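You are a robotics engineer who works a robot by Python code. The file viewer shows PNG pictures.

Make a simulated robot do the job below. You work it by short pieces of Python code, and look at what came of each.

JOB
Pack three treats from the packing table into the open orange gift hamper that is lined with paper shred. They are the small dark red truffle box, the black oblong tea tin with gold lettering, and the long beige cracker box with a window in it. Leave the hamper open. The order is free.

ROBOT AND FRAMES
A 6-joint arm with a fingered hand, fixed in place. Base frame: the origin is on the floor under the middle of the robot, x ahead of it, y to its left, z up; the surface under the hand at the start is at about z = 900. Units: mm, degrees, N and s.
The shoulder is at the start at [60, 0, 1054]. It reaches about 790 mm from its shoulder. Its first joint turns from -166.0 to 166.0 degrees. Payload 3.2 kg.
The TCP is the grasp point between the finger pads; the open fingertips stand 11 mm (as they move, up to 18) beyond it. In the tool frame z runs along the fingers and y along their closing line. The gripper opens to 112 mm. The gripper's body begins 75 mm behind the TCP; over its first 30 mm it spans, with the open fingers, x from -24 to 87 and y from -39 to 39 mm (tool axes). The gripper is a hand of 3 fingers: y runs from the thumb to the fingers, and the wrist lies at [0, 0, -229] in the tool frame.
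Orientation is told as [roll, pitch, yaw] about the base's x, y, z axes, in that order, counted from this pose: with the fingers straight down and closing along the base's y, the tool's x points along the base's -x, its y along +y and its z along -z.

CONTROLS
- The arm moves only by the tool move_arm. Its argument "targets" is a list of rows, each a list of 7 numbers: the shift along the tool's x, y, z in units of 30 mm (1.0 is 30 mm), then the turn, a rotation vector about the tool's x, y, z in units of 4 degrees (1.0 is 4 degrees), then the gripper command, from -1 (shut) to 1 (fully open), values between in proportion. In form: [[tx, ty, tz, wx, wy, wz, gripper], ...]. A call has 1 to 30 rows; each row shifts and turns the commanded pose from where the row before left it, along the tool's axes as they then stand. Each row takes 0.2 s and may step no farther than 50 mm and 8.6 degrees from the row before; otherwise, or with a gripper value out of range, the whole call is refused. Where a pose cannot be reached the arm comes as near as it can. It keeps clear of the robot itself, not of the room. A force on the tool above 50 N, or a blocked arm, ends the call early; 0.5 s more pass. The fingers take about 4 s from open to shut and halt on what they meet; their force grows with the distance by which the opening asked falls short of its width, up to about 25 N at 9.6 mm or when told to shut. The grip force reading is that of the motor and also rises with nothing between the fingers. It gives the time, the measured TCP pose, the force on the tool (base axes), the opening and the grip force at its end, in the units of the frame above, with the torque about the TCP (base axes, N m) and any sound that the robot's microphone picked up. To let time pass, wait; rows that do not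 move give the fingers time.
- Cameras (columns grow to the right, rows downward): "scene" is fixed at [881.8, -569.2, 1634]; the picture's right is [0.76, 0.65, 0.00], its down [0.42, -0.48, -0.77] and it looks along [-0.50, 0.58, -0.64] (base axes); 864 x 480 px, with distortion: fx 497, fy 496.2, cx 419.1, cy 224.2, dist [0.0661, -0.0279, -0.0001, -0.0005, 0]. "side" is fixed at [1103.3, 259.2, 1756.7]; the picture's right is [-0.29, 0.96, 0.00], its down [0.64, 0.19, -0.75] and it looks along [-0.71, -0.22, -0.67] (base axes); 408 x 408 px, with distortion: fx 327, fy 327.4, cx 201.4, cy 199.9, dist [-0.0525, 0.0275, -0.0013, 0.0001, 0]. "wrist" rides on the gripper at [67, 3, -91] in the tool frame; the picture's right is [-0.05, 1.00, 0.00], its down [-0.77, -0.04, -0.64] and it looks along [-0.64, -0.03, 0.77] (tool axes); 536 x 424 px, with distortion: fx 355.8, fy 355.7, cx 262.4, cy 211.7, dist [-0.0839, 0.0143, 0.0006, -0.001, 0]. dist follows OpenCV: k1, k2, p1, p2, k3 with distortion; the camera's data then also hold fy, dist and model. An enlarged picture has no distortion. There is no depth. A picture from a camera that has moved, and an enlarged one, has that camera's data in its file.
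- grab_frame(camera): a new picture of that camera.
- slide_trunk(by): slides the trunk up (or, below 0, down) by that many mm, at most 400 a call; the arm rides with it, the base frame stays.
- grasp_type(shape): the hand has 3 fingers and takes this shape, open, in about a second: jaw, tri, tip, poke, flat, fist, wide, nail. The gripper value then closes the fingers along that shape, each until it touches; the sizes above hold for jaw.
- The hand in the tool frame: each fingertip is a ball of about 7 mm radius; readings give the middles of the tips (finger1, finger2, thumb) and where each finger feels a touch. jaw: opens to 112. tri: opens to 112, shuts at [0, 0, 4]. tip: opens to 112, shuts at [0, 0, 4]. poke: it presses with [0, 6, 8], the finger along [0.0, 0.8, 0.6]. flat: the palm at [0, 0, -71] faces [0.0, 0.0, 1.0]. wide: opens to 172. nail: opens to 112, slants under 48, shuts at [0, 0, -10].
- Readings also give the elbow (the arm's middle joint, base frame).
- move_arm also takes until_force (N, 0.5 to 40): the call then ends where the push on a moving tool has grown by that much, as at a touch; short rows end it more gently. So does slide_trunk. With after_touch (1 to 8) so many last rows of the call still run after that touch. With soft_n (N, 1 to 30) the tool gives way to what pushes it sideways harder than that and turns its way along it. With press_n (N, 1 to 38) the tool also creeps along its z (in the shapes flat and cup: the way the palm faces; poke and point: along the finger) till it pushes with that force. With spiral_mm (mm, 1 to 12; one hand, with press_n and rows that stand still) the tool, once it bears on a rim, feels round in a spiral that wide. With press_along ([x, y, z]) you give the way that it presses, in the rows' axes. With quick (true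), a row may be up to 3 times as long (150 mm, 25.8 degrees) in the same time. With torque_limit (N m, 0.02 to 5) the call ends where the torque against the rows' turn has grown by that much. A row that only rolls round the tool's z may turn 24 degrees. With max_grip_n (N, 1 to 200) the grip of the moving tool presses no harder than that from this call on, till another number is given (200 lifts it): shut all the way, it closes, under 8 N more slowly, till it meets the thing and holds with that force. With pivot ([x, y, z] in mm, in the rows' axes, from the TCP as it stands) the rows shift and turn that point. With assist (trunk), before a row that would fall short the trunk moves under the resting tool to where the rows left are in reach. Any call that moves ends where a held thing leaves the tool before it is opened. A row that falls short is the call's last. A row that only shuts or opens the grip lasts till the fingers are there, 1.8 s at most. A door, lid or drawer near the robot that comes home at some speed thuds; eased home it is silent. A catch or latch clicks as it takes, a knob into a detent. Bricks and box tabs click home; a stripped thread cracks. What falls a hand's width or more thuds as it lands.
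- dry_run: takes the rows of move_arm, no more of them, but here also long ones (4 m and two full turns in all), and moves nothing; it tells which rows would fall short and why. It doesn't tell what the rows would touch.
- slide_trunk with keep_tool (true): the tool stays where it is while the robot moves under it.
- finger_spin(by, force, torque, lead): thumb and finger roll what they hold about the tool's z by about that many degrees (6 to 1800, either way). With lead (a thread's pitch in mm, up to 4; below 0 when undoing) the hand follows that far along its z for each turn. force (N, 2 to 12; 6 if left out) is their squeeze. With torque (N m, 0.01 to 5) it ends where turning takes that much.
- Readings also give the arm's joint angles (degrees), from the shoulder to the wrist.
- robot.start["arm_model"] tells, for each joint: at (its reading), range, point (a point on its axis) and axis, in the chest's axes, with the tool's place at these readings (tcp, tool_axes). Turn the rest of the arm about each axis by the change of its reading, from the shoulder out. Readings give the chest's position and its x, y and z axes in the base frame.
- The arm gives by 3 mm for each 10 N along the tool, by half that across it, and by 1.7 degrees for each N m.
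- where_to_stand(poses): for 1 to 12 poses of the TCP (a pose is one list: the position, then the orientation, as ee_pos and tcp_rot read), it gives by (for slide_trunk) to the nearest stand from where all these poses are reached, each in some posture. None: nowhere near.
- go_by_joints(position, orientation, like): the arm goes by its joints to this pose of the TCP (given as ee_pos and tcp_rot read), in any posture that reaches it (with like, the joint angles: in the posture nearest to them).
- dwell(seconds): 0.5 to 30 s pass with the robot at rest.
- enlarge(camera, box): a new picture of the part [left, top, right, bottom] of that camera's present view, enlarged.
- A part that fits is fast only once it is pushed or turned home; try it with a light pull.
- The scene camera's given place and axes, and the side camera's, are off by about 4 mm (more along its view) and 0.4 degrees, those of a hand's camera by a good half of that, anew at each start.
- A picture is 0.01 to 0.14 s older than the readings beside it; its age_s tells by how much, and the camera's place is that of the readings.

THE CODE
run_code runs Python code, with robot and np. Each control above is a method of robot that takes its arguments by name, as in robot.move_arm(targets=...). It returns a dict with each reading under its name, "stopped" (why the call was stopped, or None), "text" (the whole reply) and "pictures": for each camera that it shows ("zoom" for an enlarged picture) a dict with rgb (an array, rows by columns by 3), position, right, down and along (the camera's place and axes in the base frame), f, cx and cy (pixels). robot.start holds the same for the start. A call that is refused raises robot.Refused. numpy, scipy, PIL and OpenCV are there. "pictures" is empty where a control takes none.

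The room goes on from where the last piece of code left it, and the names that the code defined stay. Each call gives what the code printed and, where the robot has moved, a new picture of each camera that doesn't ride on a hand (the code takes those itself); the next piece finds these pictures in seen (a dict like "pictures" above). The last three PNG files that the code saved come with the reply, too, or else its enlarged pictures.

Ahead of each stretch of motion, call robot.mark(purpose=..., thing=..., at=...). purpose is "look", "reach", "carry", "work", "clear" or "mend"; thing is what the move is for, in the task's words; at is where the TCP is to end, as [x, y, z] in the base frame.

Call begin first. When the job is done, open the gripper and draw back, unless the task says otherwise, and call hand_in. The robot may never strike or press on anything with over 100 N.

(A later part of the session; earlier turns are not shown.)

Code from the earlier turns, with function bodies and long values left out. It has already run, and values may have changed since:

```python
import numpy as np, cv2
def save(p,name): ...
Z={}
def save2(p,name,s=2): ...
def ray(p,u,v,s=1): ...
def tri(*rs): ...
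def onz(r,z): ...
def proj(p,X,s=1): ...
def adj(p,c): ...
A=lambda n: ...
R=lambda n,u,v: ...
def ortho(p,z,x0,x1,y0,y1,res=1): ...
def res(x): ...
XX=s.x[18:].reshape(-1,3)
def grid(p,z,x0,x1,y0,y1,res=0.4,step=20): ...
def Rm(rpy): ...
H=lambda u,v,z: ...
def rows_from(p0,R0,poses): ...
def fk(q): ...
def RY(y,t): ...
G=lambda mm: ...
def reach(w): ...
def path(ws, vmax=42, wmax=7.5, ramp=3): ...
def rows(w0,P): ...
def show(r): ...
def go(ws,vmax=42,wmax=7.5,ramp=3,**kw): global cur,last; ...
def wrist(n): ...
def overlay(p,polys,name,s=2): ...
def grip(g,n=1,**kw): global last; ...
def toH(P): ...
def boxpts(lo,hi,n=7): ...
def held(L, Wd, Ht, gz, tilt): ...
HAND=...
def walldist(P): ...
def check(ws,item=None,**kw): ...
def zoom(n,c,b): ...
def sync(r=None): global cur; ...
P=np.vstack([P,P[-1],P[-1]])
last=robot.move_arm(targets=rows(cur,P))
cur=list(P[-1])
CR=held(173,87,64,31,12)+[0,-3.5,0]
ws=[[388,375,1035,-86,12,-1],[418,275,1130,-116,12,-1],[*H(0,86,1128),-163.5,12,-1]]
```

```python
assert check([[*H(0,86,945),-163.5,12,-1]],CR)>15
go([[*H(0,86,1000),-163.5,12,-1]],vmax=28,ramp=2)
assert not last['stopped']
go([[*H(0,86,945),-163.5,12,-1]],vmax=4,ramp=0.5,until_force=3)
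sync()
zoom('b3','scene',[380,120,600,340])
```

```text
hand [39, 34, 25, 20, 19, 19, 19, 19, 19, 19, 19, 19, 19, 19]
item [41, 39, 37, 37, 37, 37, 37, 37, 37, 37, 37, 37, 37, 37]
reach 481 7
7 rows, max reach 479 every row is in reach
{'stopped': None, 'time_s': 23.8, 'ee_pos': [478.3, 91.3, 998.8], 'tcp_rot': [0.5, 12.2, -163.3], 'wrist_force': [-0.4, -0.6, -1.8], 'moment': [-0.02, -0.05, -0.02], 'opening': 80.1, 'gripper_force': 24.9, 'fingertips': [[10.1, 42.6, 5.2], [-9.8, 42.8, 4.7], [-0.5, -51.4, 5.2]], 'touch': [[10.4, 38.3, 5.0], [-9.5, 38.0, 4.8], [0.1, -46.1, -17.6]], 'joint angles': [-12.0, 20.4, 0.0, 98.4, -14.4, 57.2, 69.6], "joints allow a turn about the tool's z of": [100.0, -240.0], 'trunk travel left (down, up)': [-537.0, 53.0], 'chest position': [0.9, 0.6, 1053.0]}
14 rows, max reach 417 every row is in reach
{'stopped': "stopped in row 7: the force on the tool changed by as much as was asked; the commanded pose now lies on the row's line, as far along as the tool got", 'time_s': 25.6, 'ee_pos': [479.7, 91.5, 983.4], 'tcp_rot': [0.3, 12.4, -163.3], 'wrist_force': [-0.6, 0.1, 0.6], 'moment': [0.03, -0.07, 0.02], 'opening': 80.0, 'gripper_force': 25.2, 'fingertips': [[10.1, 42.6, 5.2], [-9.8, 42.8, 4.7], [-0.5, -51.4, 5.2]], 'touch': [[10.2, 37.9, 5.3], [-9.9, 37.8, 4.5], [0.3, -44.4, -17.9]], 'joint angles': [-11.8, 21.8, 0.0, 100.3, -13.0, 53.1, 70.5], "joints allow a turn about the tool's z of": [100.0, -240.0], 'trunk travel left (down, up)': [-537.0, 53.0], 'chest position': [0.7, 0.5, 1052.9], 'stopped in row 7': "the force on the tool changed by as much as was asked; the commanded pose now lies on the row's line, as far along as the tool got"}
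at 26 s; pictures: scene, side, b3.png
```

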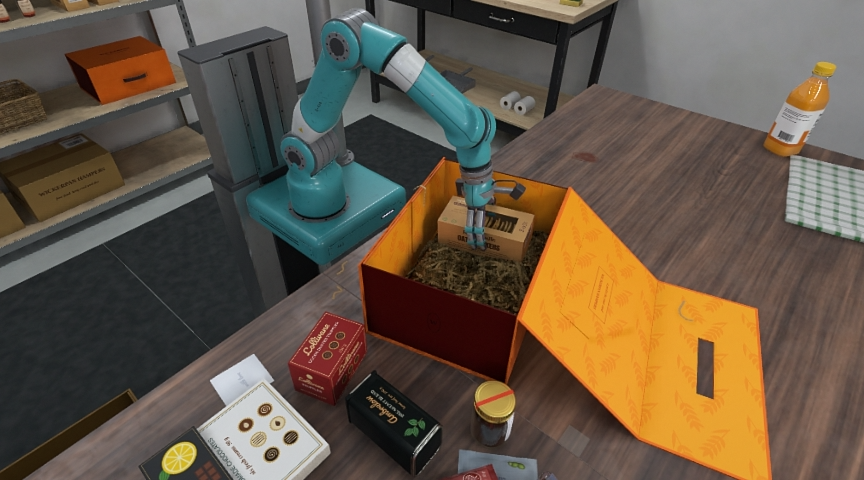

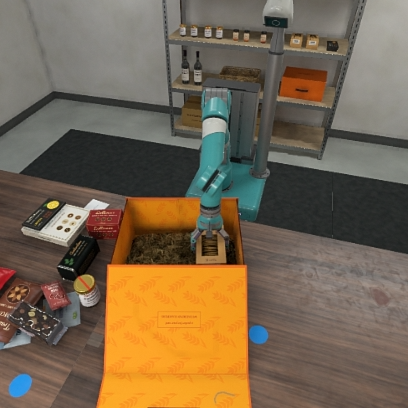

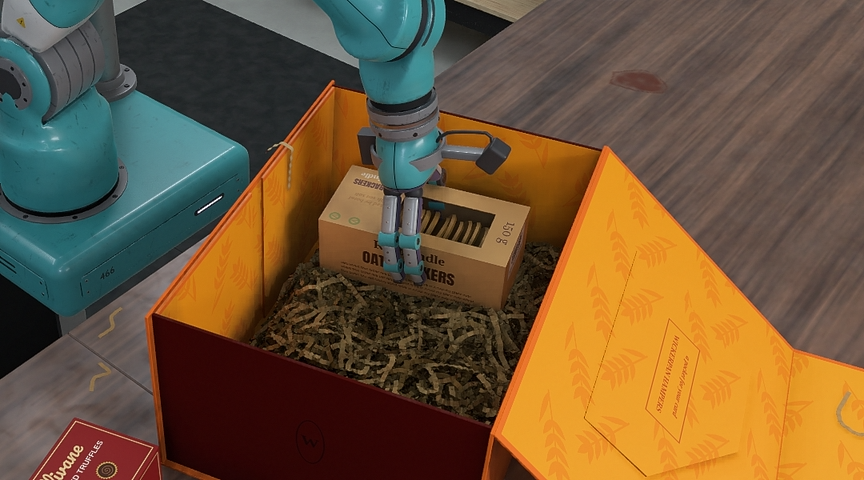

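```python
robot.mark(purpose='clear',thing='cracker box',at=H(0,80,1100))
grip(G(106))
assert last['opening']>98
ws=[[*H(0,88,1040),-163.5,12,G(106)],[*H(0,80,1100),-163.5,13,G(106)]]
assert check(ws)>12
go(ws,vmax=32,ramp=1.5)
assert not last['stopped']
robot.mark(purpose='reach',thing='tea tin',at=[596,-305,936])
ws=[[*H(0,-20,1130),-167,19,G(104)],[555,-205,1125,-176,29,G(100)],[577,-290,1075,-179,31,G(98)],[586,-305,1012,-179.5,30,G(98)]]
assert check(ws)>20
go(ws)
TIN=[[532,-338,967],[665,-337,967],[665,-271,967],[532,-272,967]]
overlay(wrist('w8'),[TIN,XX[4:8]],'w8.png');zoom('b4','scene',[380,120,600,340])
```

```text
{'stopped': None, 'time_s': 27.1, 'ee_pos': [479.7, 91.7, 983.5], 'tcp_rot': [0.3, 12.3, -163.3], 'wrist_force': [0.0, 0.3, 0.3], 'mean force': [-0.47, 0.01, 0.61], 'moment': [0.03, 0.01, 0.02], 'opening': 106.9, 'gripper_force': 0.0, 'fingertips': [[9.7, 56.9, 5.2], [-10.6, 57.7, 5.1], [-0.3, -61.9, 4.4]], 'touch': [None, [-10.1, 46.1, -28.9], [-0.7, -39.5, -38.3]], 'joint angles': [-11.9, 21.8, 0.0, 100.1, -13.1, 53.4, 70.5], "joints allow a turn about the tool's z of": [100.0, -240.0], 'trunk travel left (down, up)': [-537.0, 53.0], 'chest position': [0.7, 0.5, 1052.9]}
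hand [18, 18, 18, 18, 18, 17, 19, 20, 22, 24, 25, 28]
reach 465 6
5 rows, max reach 465 every row is in reach
{'stopped': None, 'time_s': 28.7, 'ee_pos': [480.3, 85.3, 1100.8], 'tcp_rot': [0.1, 12.9, -163.5], 'wrist_force': [-0.8, 0.4, -0.1], 'moment': [0.01, -0.02, 0.0], 'opening': 105.3, 'gripper_force': 0.0, 'fingertips': [[9.5, 59.8, 5.1], [-9.8, 58.5, 4.1], [-0.4, -59.7, 2.8]], 'joint angles': [-10.8, 16.2, 0.0, 82.5, -21.8, 81.0, 60.8], "joints allow a turn about the tool's z of": [110.0, -230.0], 'trunk travel left (down, up)': [-537.0, 53.0], 'chest position': [0.7, 0.4, 1052.9]}
hand [34, 40, 51, 63, 81, 98, 106, 89, 71, 55, 42, 37, 37, 36, 35, 34, 32, 30, 22, 28, 40, 53, 58, 63, 65, 67, 68, 68]
reach 540 14
14 rows, max reach 540 every row is in reach
{'stopped': None, 'time_s': 32.0, 'ee_pos': [584.1, -304.6, 1011.7], 'tcp_rot': [0.3, 30.1, -179.4], 'wrist_force': [0.9, 0.2, 0.3], 'moment': [0.04, 0.02, -0.04], 'opening': 99.1, 'gripper_force': 0.1, 'fingertips': [[9.3, 56.4, 4.1], [-10.4, 56.4, 4.7], [-0.2, -56.5, 4.2]], 'joint angles': [36.6, 49.7, 0.0, 49.7, 2.2, 67.4, 26.8], "joints allow a turn about the tool's z of": [140.0, -200.0], 'trunk travel left (down, up)': [-537.0, 53.0], 'chest position': [0.7, 0.5, 1053.0]}
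at 32 s; pictures: scene, side, w8.png, b4.png
```

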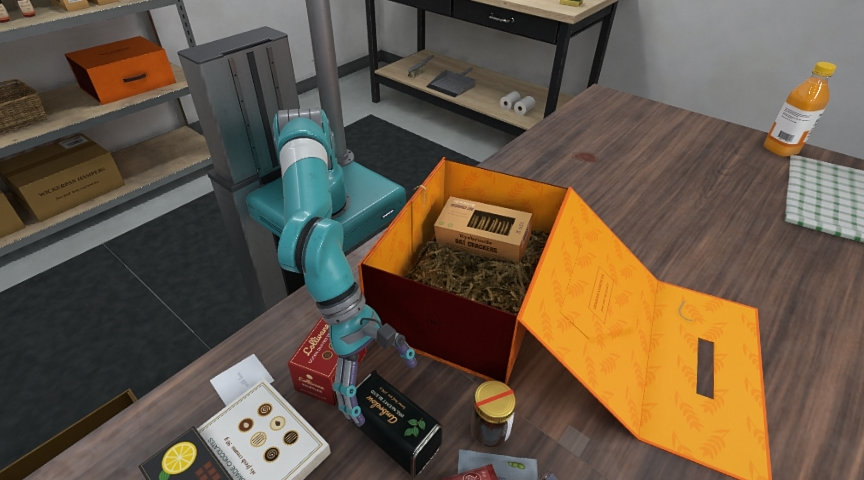

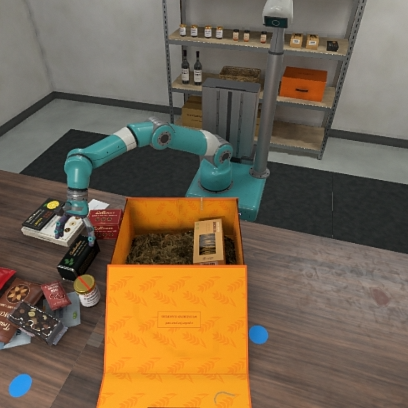

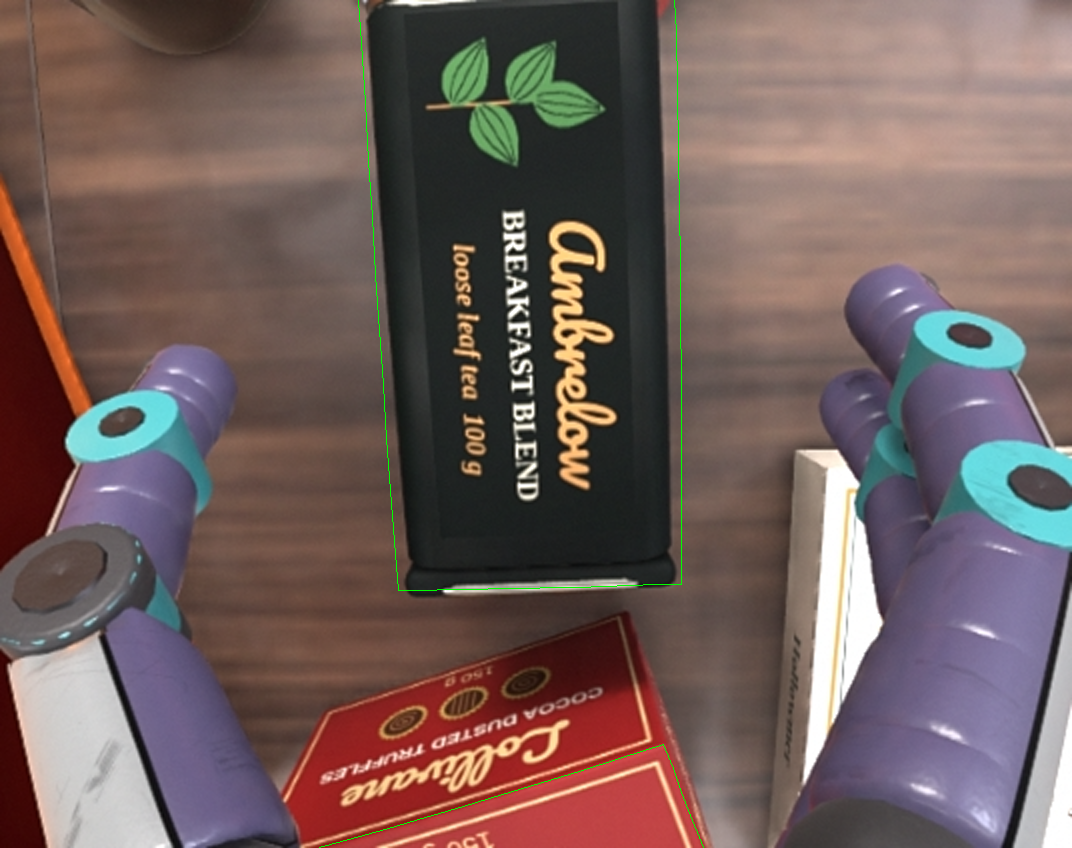

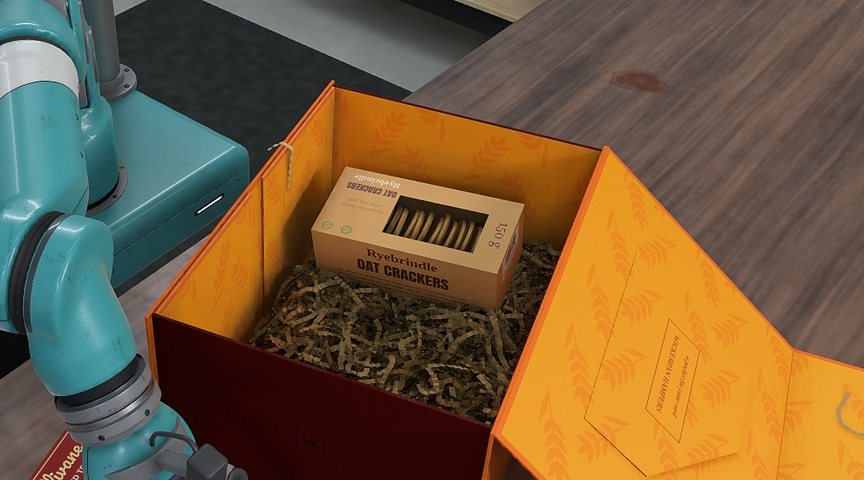

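```python
go([[596,-304.6,935,-179.3,30,G(86)]],vmax=26,ramp=2)
assert not last['stopped']
grip(-1)
wrist('w9');zoom('i2','scene',[290,300,470,480]);zoom('e2','side',[160,195,250,275])
```

```text
5 rows, max reach 534 every row is in reach
{'stopped': None, 'time_s': 33.4, 'ee_pos': [597.1, -304.3, 935.0], 'tcp_rot': [0.3, 29.9, -179.4], 'wrist_force': [-0.3, 1.3, -0.1], 'moment': [0.0, 0.0, -0.01], 'opening': 83.8, 'gripper_force': 0.0, 'fingertips': [[9.8, 48.5, 5.5], [-10.3, 48.7, 4.8], [0.1, -48.9, 4.3]], 'joint angles': [35.8, 55.7, 0.0, 54.7, 9.0, 54.8, 26.4], "joints allow a turn about the tool's z of": [140.0, -200.0], 'trunk travel left (down, up)': [-537.0, 53.0], 'chest position': [0.8, 0.4, 1053.0]}
{'stopped': None, 'time_s': 35.4, 'ee_pos': [597.3, -304.2, 935.0], 'tcp_rot': [0.3, 29.9, -179.4], 'wrist_force': [0.4, 0.9, 0.1], 'mean force': [0.0, 0.08, 0.24], 'moment': [-0.03, -0.01, 0.01], 'opening': 57.1, 'gripper_force': 25.2, 'fingertips': [[9.9, 34.4, 4.7], [-10.1, 35.0, 3.8], [-0.8, -37.9, 3.1]], 'touch': [[10.2, 30.7, 3.9], [-10.1, 30.3, 3.9], [-0.1, -33.3, 2.7]], 'joint angles': [35.8, 55.7, 0.0, 54.7, 8.9, 54.8, 26.5], "joints allow a turn about the tool's z of": [140.0, -200.0], 'trunk travel left (down, up)': [-537.0, 53.0], 'chest position': [0.9, 0.4, 1052.9]}
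at 35 s; pictures: scene, side, w9.png, i2.png, e2.png
```

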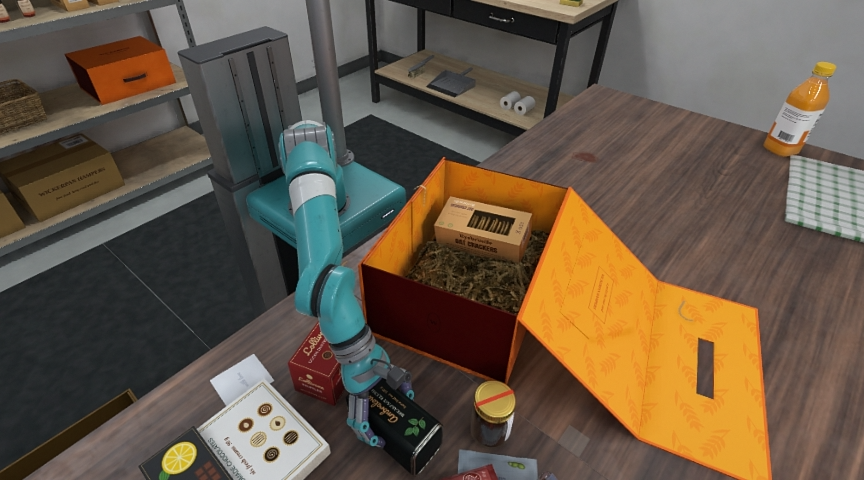

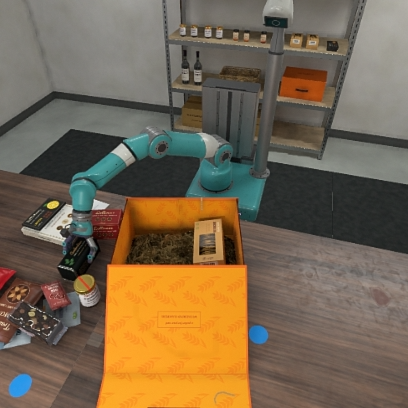

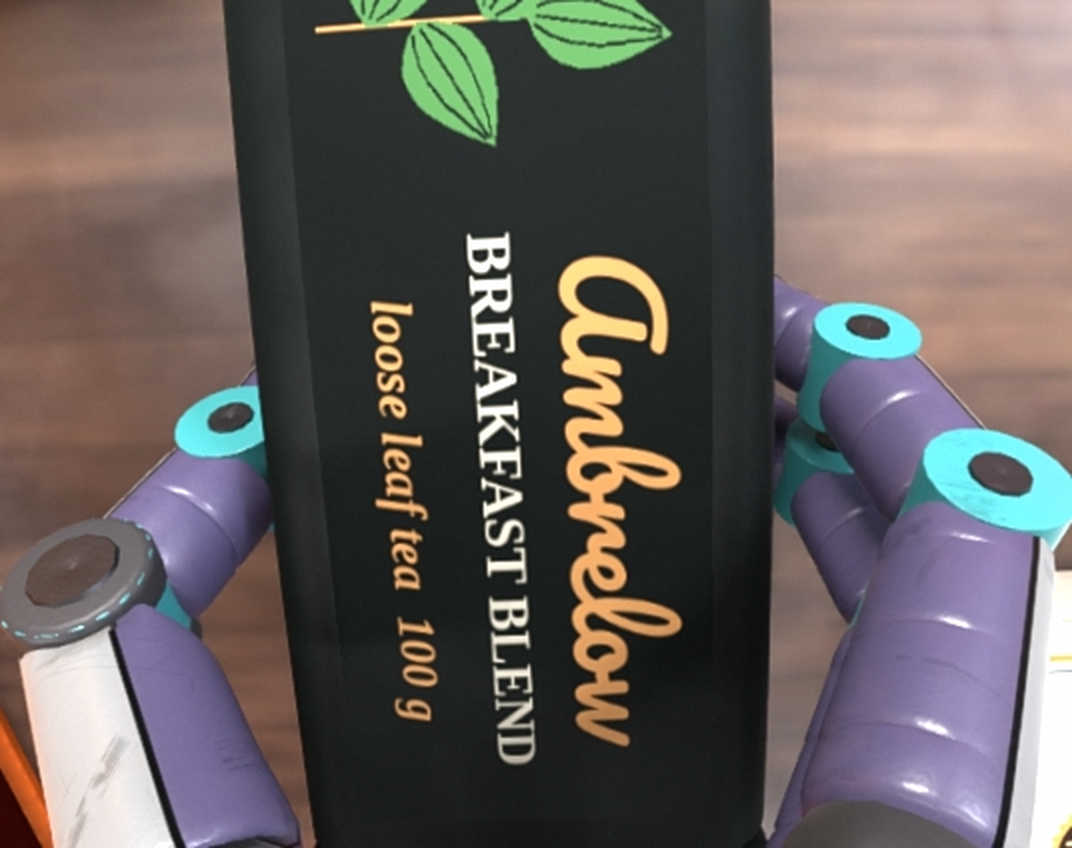

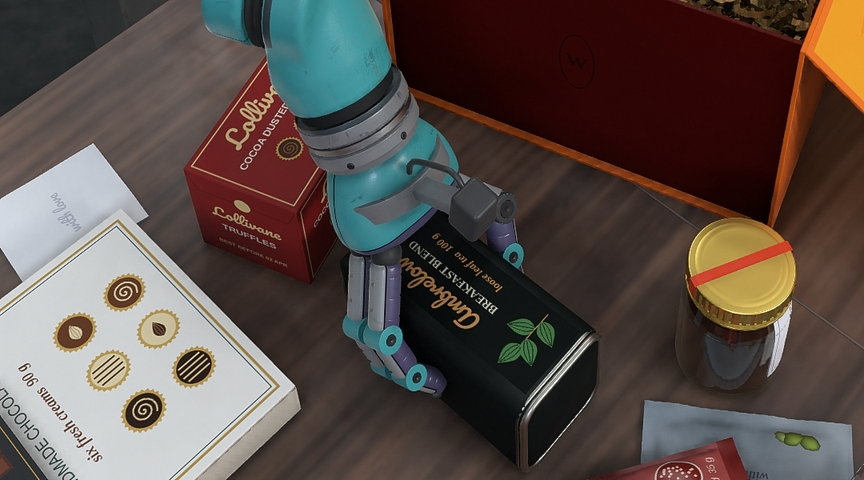

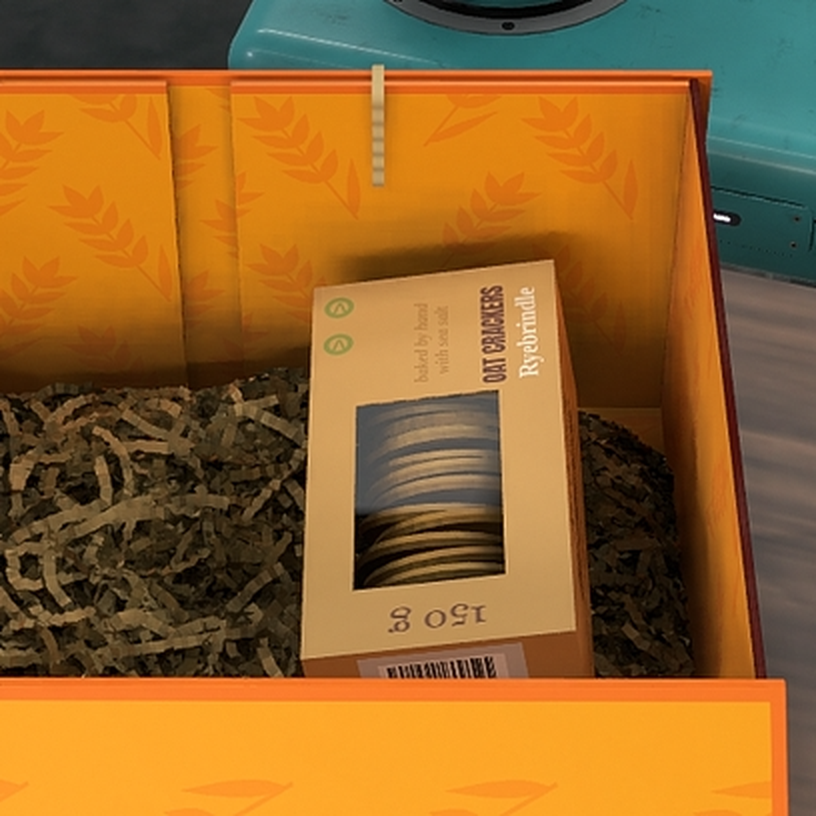

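```python
CT=[tri(R('b4',*a),R('e2',*b)) for a,b in [((312,228),(314,287)),((346,167),(553,260)),((524,203),(577,629)),((498,273),(301,660))]]
print(toH([c[0] for c in CT]).round(1),[c[1] for c in CT])
TN=held(134,65,67,35,30)+[0,-1.5,0]
ws=[[593,-303,1010,-180,31,-1],[572,-270,1115,-186,35,-1],[556,-215,1140,-200,34,-1],[*H(15,-65,1128),-253.5,30,-1]]
print(check(ws,TN,vmax=26,wmax=5,ramp=4))
c0=cur;cur=ws[-1]
print(check([[*H(54,-62,1055),-253.5,30,-1],[*H(55,-62,980),-253.5,30,-1]],TN,vmax=26))
cur=c0
```

```text
[[ -92.5   40.3 1004.6]
 [ -94.1  125.1 1016. ]
 [  77.2  125.5 1027.5]
 [  79.1   40.1 1014.1]] [[0.4, 0.4], [0.0, 0.0], [0.5, 0.5], [0.4, 0.4]]
hand [71, 71, 71, 71, 70, 70, 70, 69, 68, 67, 65, 63, 60, 58, 56, 54, 50, 47, 43, 42, 41, 42, 44, 46, 46, 46, 46, 46, 46, 46, 46, 46, 46, 46, 46, 49, 53, 59, 63, 68, 69, 67, 65, 62, 61, 59, 58, 56, 56, 55]
item [94, 94, 94, 94, 94, 93, 93, 92, 91, 90, 88, 85, 81, 78, 73, 67, 61, 54, 43, 34, 26, 23, 24, 27, 27, 27, 27, 28, 28, 29, 30, 30, 31, 31, 31, 31, 30, 30, 29, 29, 28, 28, 29, 32, 34, 37, 39, 42, 43, 44]
reach 537 25
23.760171805168486
hand [52, 48, 41, 35, 25, 17, 12, 6, 5, 3, 3, 3, 3, 3, 3, 3, 3, 3]
item [43, 42, 41, 41, 41, 41, 42, 38, 37, 35, 35, 35, 35, 35, 35, 35, 35, 35]
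reach 530 9
3.034844736797666
at 35 s; pictures: none, as the robot has not moved
```

```python
def tool_pt(n,u,v,x):
    o,d=ray(Z[n],u,v,2);Rr=Rm(last['tcp_rot']);o=Rr.T@(o-np.array(last['ee_pos']));d=Rr.T@d;return (o+d*(x-o[0])/d[0]).round(1)
print('thumb knuckle',tool_pt('w9',70,578,10),tool_pt('w9',0,595,10),'finger',tool_pt('w9',1000,474,19),tool_pt('w9',1071,480,19))
robot.mark(purpose='carry',thing='tea tin',at=H(46,-62,987))
ws=[[593,-303,1010,-180,31,-1],[572,-270,1115,-186,35,-1],[556,-215,1140,-200,34,-1],[*H(20,-64,1122),-253.5,30,-1]]
assert check(ws,TN,vmax=26,wmax=5,ramp=4)>20
go(ws,vmax=26,wmax=5,ramp=4)
overlay(wrist('w10'),[XX[:4]],'w10.png');zoom('b5','scene',[360,100,620,360])
```

```text
thumb knuckle [ 10.  -47.  -45.5] [ 10.  -53.8 -47.6] finger [ 19.   45.8 -43.8] [ 19.   52.3 -45. ]
hand [71, 71, 71, 71, 70, 70, 70, 69, 68, 67, 65, 63, 60, 58, 56, 54, 50, 47, 43, 42, 41, 42, 44, 46, 46, 46, 46, 46, 46, 46, 46, 46, 45, 45, 45, 48, 53, 58, 62, 66, 64, 61, 59, 56, 54, 52, 50, 49, 48, 48]
item [94, 94, 94, 94, 94, 93, 93, 92, 91, 90, 88, 85, 81, 78, 73, 67, 61, 54, 43, 34, 26, 23, 24, 27, 27, 27, 27, 28, 28, 29, 30, 30, 30, 31, 30, 30, 29, 29, 27, 27, 25, 25, 26, 29, 32, 35, 38, 40, 41, 43]
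reach 537 25
25 rows, max reach 537 every row is in reach
{'stopped': None, 'time_s': 40.9, 'ee_pos': [543.7, -47.0, 1120.8], 'tcp_rot': [0.4, 30.0, 106.8], 'wrist_force': [0.0, -0.3, -2.0], 'moment': [-0.01, 0.0, -0.04], 'opening': 57.1, 'gripper_force': 25.3, 'fingertips': [[9.9, 34.4, 4.7], [-10.1, 35.0, 3.8], [-0.8, -37.9, 3.1]], 'touch': [[9.2, 31.3, 4.3], [-10.8, 30.8, 3.1], [0.6, -32.7, 3.0]], 'joint angles': [-7.8, 34.6, 0.0, 53.8, -63.1, 105.7, 138.1], "joints allow a turn about the tool's z of": [30.0, -310.0], 'trunk travel left (down, up)': [-537.0, 53.0], 'chest position': [1.1, 0.5, 1052.9]}
at 41 s; pictures: scene, side, w10.png, b5.png
```

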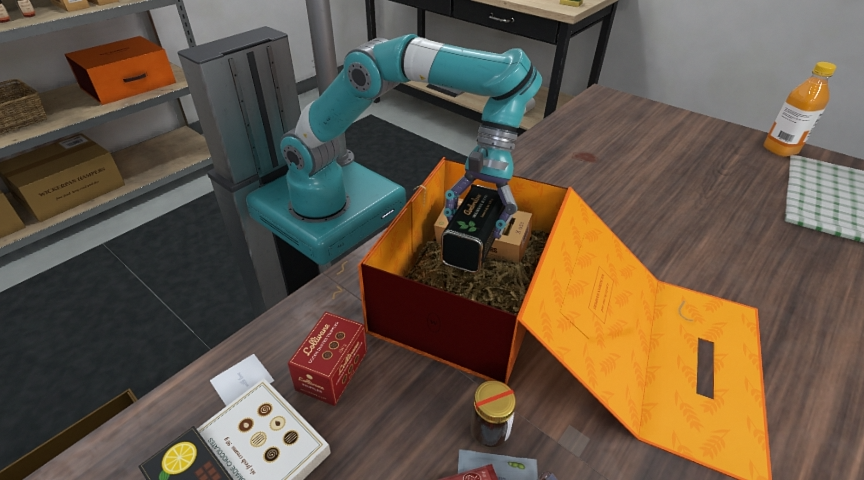

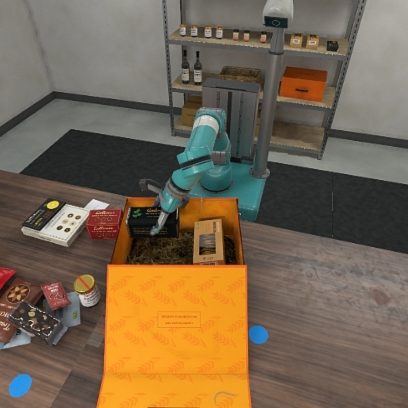

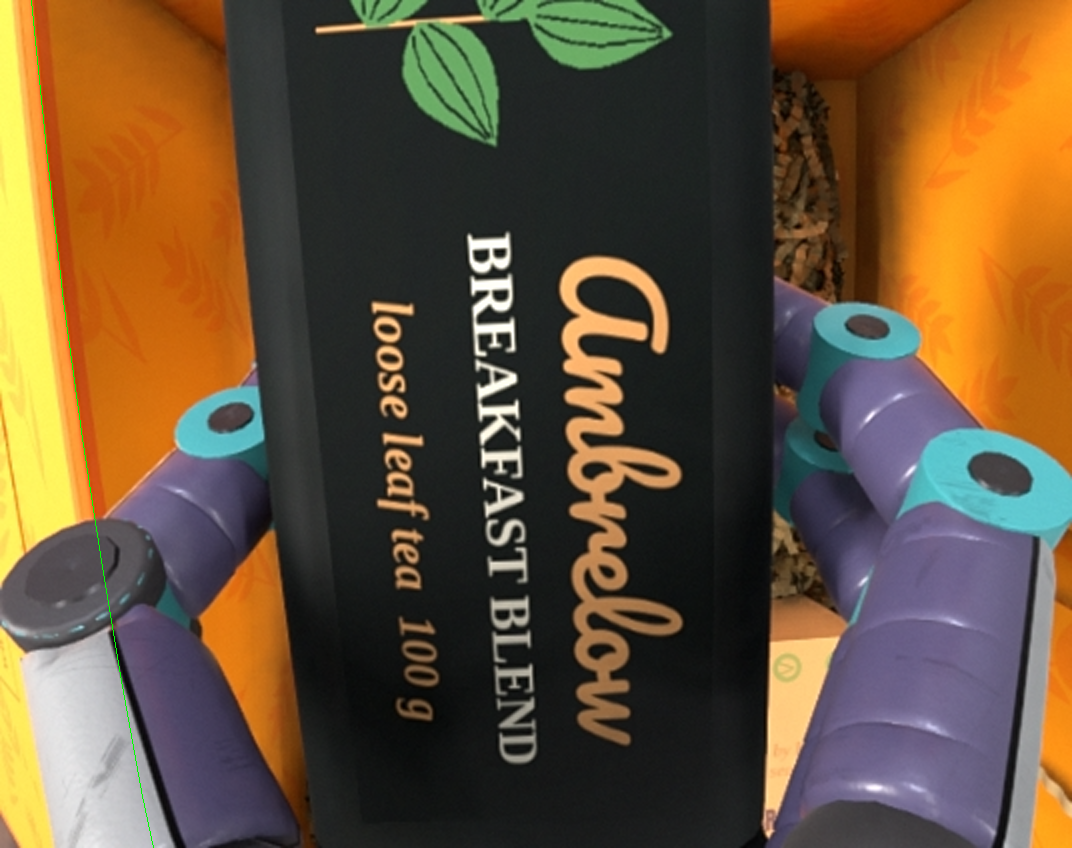

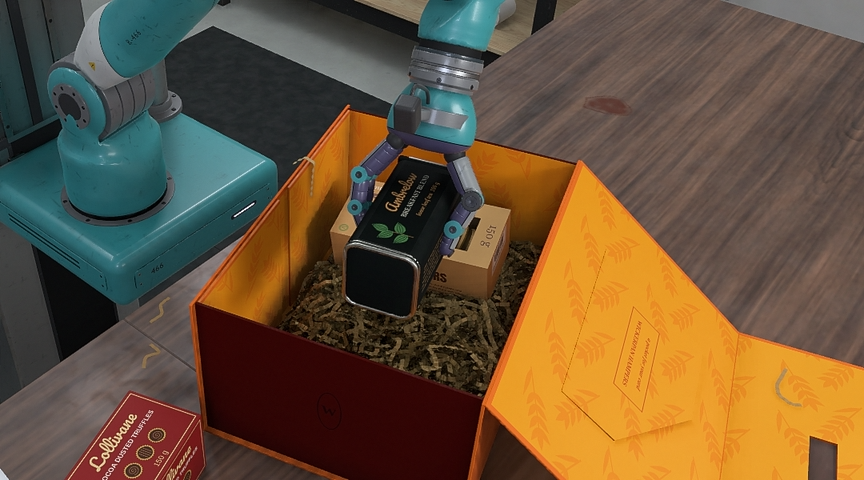

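```python
def tool_pt2(n,u,v,x):
    o,d=R(n,u,v);Rr=Rm(last['tcp_rot']);o=Rr.T@(o-np.array(last['ee_pos']));d=Rr.T@d;return (o+d*(x-o[0])/d[0]).round(1)
k=tool_pt2('b5',483,200,0);print(k,tool_pt2('b5',350,175,18))
print('inner far rim',toH(onz(R('w10',75,300),1071)),'near floor edge',toH(onz(R('w10',857,80),903)))
assert k[1]>-62
HAND=np.vstack([boxpts([-20,-59,-52],[20,59,11]),HAND[343:]])
robot.mark(purpose='carry',thing='tea tin',at=H(53,-62,987))
ws=[[*H(48,-62,1060),-253.5,30,-1],[*H(53,-62,1005),-253.5,30,-1]]
assert check(ws,TN,vmax=26,ramp=2)>10
go(ws,vmax=26,ramp=2)
assert not last['stopped']
go([[*H(53,-62,962),-253.5,30,-1]],vmax=4,ramp=0.5,until_force=3.5)
sync()
wrist('w11');zoom('b6','scene',[380,120,600,340])
```

```text
[  0.  -56.3 -43.7] [ 18.   56.6 -37.5]
inner far rim [[ 129.51862116  -82.79478712 1071.        ]] near floor edge [[-126.43110586 -171.55636238  903.        ]]
hand [49, 45, 37, 31, 26, 21, 18, 16, 14, 13, 12, 12, 12, 12]
item [42, 41, 41, 42, 42, 42, 42, 41, 39, 38, 37, 37, 37, 37]
reach 527 7
7 rows, max reach 527 every row is in reach
{'stopped': None, 'time_s': 42.7, 'ee_pos': [573.1, -37.9, 1004.5], 'tcp_rot': [0.4, 30.0, 106.8], 'wrist_force': [-0.4, 0.6, -2.0], 'moment': [0.01, 0.05, 0.0], 'opening': 57.1, 'gripper_force': 25.0, 'fingertips': [[9.9, 34.4, 4.7], [-10.1, 35.0, 3.8], [-0.8, -37.9, 3.1]], 'touch': [[9.6, 30.9, 4.4], [-10.3, 30.7, 4.5], [0.2, -33.2, 3.6]], 'joint angles': [-8.6, 43.1, 0.0, 63.9, -56.1, 85.0, 157.1], "joints allow a turn about the tool's z of": [10.0, -330.0], 'trunk travel left (down, up)': [-537.0, 53.0], 'chest position': [1.0, 0.5, 1052.9]}
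11 rows, max reach 507 every row is in reach
{'stopped': "stopped in row 7: the force on the tool changed by as much as was asked; the commanded pose now lies on the row's line, as far along as the tool got", 'time_s': 44.5, 'ee_pos': [573.7, -36.2, 987.2], 'tcp_rot': [0.4, 29.8, 106.8], 'wrist_force': [0.0, -0.3, 1.4], 'moment': [0.03, 0.0, 0.04], 'opening': 57.1, 'gripper_force': 25.3, 'fingertips': [[9.9, 34.4, 4.7], [-10.1, 35.0, 3.8], [0.0, -36.2, 3.3]], 'touch': [[10.2, 31.0, 3.5], [-10.3, 31.2, 3.9], [0.0, -32.9, 2.9]], 'joint angles': [-8.6, 44.1, 0.0, 65.9, -55.4, 81.8, 160.0], "joints allow a turn about the tool's z of": [10.0, -330.0], 'trunk travel left (down, up)': [-537.0, 53.0], 'chest position': [0.7, 0.5, 1052.9], 'stopped in row 7': "the force on the tool changed by as much as was asked; the commanded pose now lies on the row's line, as far along as the tool got"}
at 44 s; pictures: scene, side, w11.png, b6.png
```

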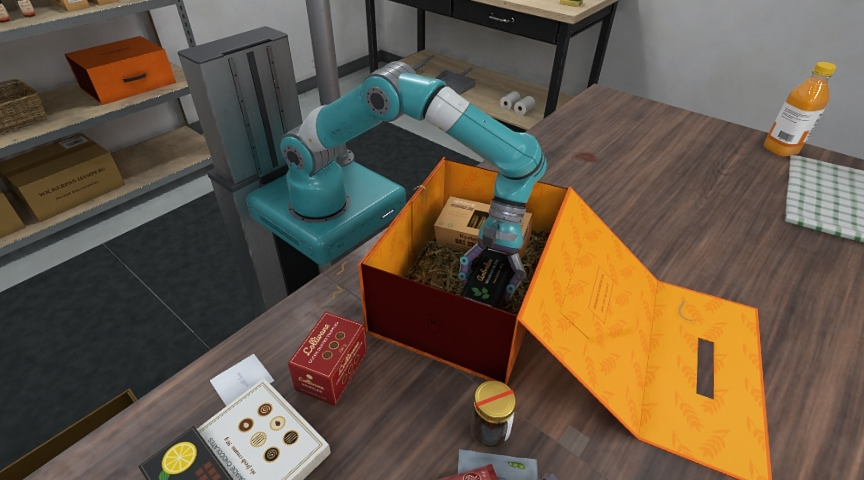

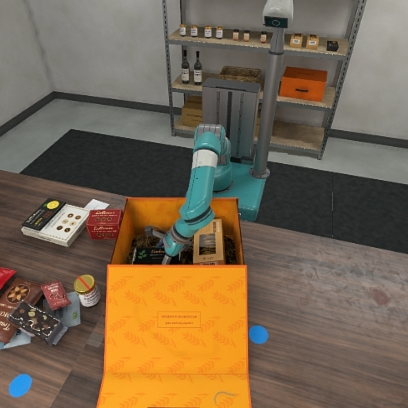

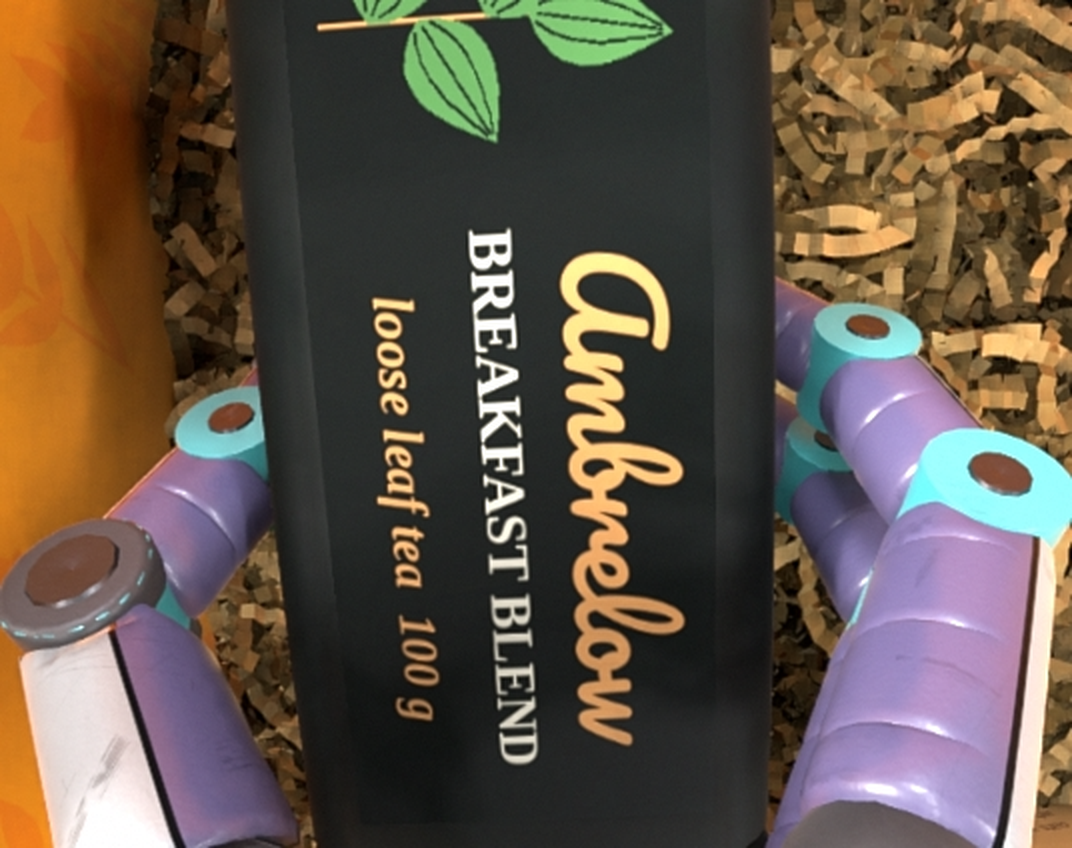

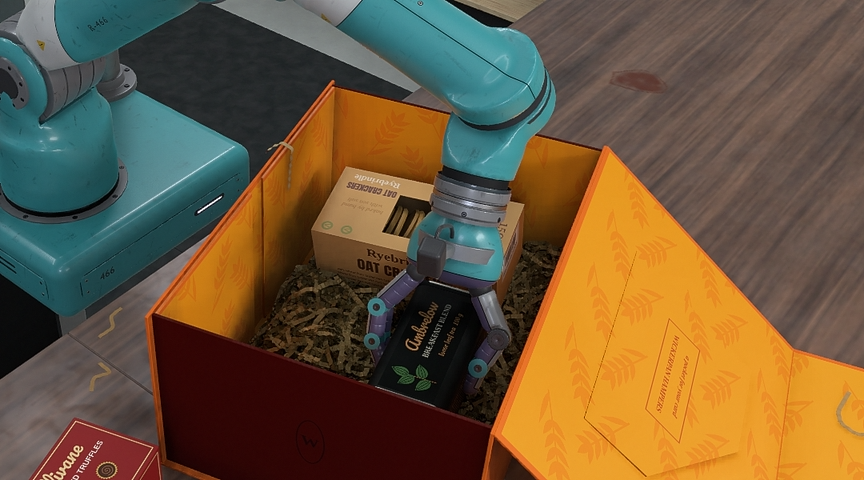

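```python
robot.mark(purpose='clear',thing='tea tin',at=H(30,-66,1100))
grip(G(84))
assert last['opening']>76
ws=[[*H(52,-60,1045),-253.5,30,G(84)],[*H(30,-66,1100),-253.5,27,G(86)]]
assert check(ws)>9
go(ws,vmax=32,ramp=1.5)
assert not last['stopped']
robot.mark(purpose='reach',thing='truffle box',at=[442,-293,943])
ws=[[*H(-40,-135,1122),-253,16,G(94)],[448,-245,1115,-252,5,G(98)],[442,-290,1075,-251.3,0,G(98)],[442,-293,1025,-251.3,0,G(98)]]
assert check(ws)>20
go(ws)
overlay(wrist('w12'),[XX[4:8]],'w12.png');zoom('b7','scene',[380,120,600,340])
```

```text
{'stopped': None, 'time_s': 45.8, 'ee_pos': [573.8, -36.2, 987.0], 'tcp_rot': [0.5, 30.0, 106.8], 'wrist_force': [-0.8, -1.0, -0.9], 'mean force': [-0.07, 0.19, 0.3], 'moment': [0.02, 0.01, 0.02], 'opening': 81.1, 'gripper_force': 0.0, 'fingertips': [[9.8, 48.2, 4.5], [-9.8, 47.7, 5.1], [0.5, -49.9, 3.6]], 'joint angles': [-8.6, 44.1, 0.0, 65.9, -55.5, 81.8, 160.0], "joints allow a turn about the tool's z of": [10.0, -330.0], 'trunk travel left (down, up)': [-537.0, 53.0], 'chest position': [0.8, 0.5, 1052.9]}
hand [10, 10, 11, 11, 12, 13, 17, 21, 25, 30, 32, 35]
reach 528 6
5 rows, max reach 528 every row is in reach
{'stopped': None, 'time_s': 47.2, 'ee_pos': [551.1, -44.9, 1100.8], 'tcp_rot': [0.2, 27.0, 106.4], 'wrist_force': [0.6, -0.5, 0.3], 'moment': [0.04, -0.02, 0.01], 'opening': 85.3, 'gripper_force': 0.1, 'fingertips': [[10.4, 49.0, 4.7], [-9.9, 48.7, 5.0], [0.6, -51.5, 3.4]], 'joint angles': [-6.6, 36.8, 0.0, 53.3, -59.1, 103.3, 139.0], "joints allow a turn about the tool's z of": [30.0, -310.0], 'trunk travel left (down, up)': [-537.0, 53.0], 'chest position': [0.7, 0.4, 1052.9]}
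hand [40, 44, 53, 62, 62, 55, 45, 38, 33, 33, 32, 32, 33, 40, 46, 58, 62, 67, 67, 68, 65, 61]
reach 542 11
11 rows, max reach 542 every row is in reach
{'stopped': None, 'time_s': 49.8, 'ee_pos': [439.3, -291.0, 1026.5], 'tcp_rot': [0.3, 0.2, 108.1], 'wrist_force': [0.3, 0.5, 0.3], 'moment': [-0.02, -0.01, 0.0], 'opening': 97.9, 'gripper_force': 0.0, 'fingertips': [[10.7, 56.7, 5.5], [-9.4, 55.8, 4.8], [-0.7, -57.1, 2.8]], 'joint angles': [37.4, 39.6, 0.0, 58.8, -30.3, 98.0, 94.6], "joints allow a turn about the tool's z of": [70.0, -260.0], 'trunk travel left (down, up)': [-537.0, 53.0], 'chest position': [0.7, 0.3, 1053.0]}
at 50 s; pictures: scene, side, w12.png, b7.png
```

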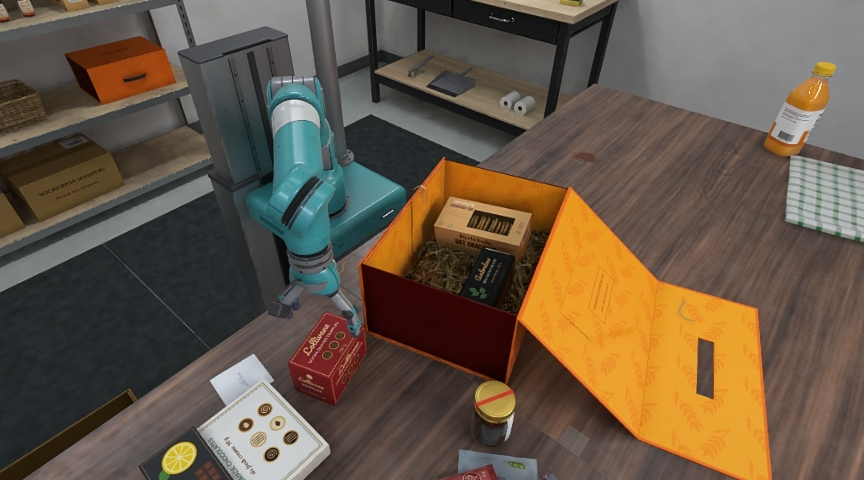

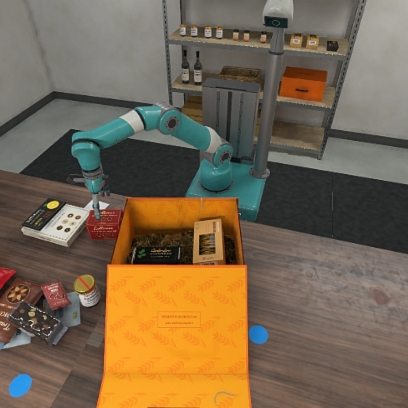

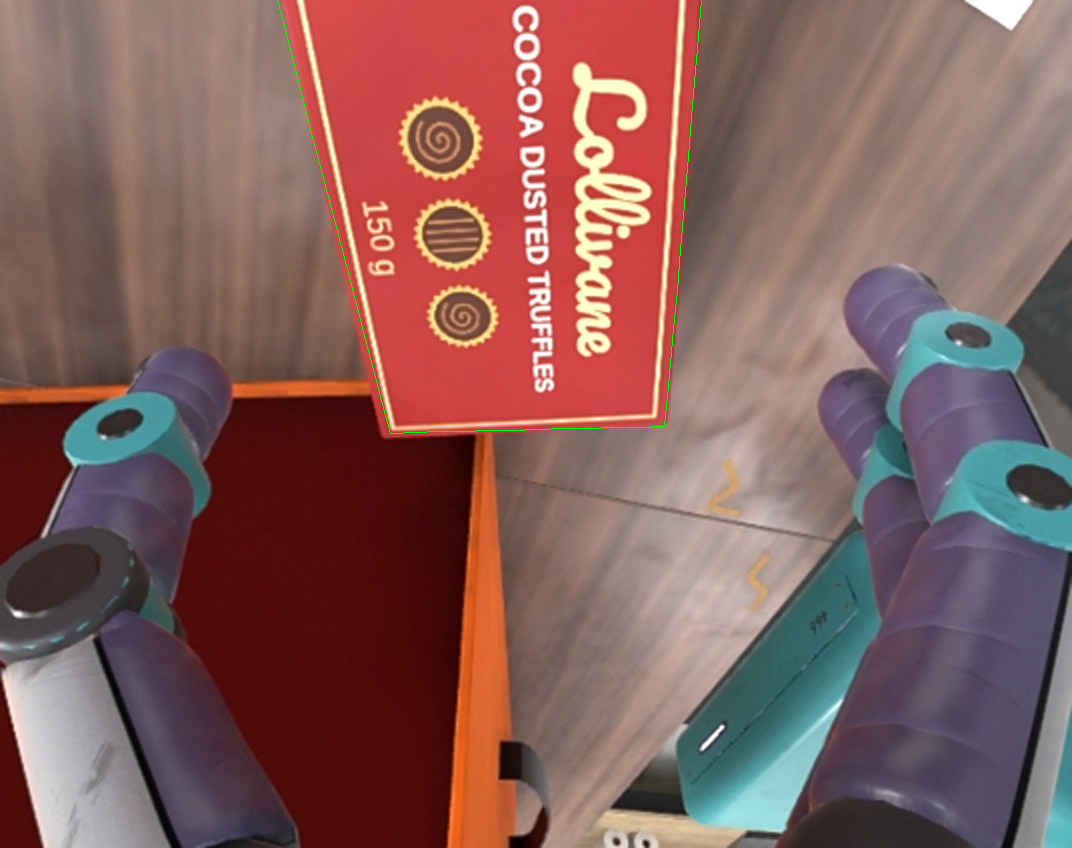

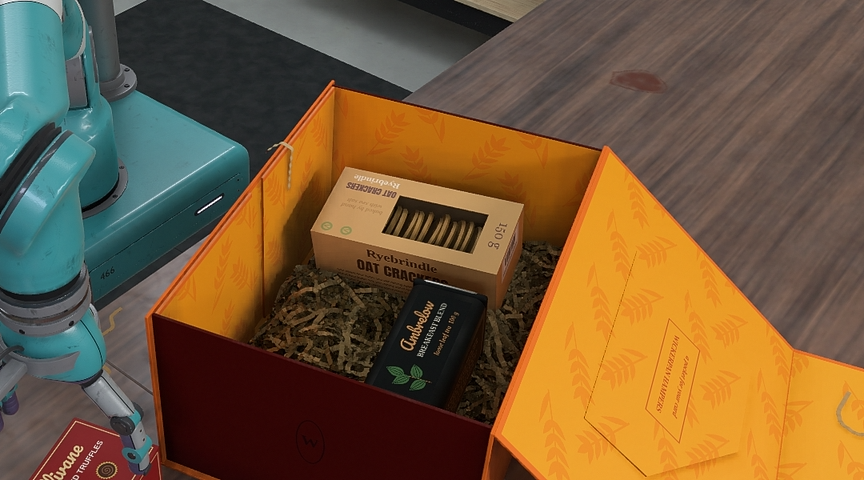

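```python
sync()
go([[442.3,-292.6,942,-251.3,0,G(94)]],vmax=26,ramp=2)
assert not last['stopped']
grip(-1)
wrist('w13');zoom('e3','side',[110,190,210,280])
```

```text
5 rows, max reach 515 every row is in reach
{'stopped': None, 'time_s': 51.3, 'ee_pos': [441.1, -292.8, 942.8], 'tcp_rot': [0.3, 0.2, 108.6], 'wrist_force': [0.8, -0.1, 0.2], 'moment': [0.03, -0.02, -0.02], 'opening': 93.1, 'gripper_force': 0.0, 'fingertips': [[9.3, 53.3, 5.6], [-9.7, 54.2, 4.2], [-0.2, -53.6, 4.4]], 'joint angles': [37.4, 43.6, 0.0, 70.0, -22.6, 78.5, 102.0], "joints allow a turn about the tool's z of": [70.0, -270.0], 'trunk travel left (down, up)': [-537.0, 53.0], 'chest position': [0.8, 0.4, 1053.0]}
{'stopped': None, 'time_s': 53.2, 'ee_pos': [441.6, -292.9, 943.1], 'tcp_rot': [0.3, 0.2, 108.6], 'wrist_force': [1.6, -0.7, 0.4], 'mean force': [0.12, -0.01, 0.0], 'moment': [0.02, 0.06, 0.04], 'opening': 65.2, 'gripper_force': 24.6, 'fingertips': [[9.7, 39.0, 3.8], [-10.0, 39.0, 3.9], [-0.3, -42.0, 3.3]], 'touch': [[9.8, 36.5, 3.7], [-10.1, 36.6, 4.5], [-0.1, -37.8, 3.8]], 'joint angles': [37.3, 43.6, 0.0, 69.8, -22.7, 78.6, 102.0], "joints allow a turn about the tool's z of": [70.0, -270.0], 'trunk travel left (down, up)': [-537.0, 53.0], 'chest position': [0.9, 0.4, 1053.0]}
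at 53 s; pictures: scene, side, w13.png, e3.png
```

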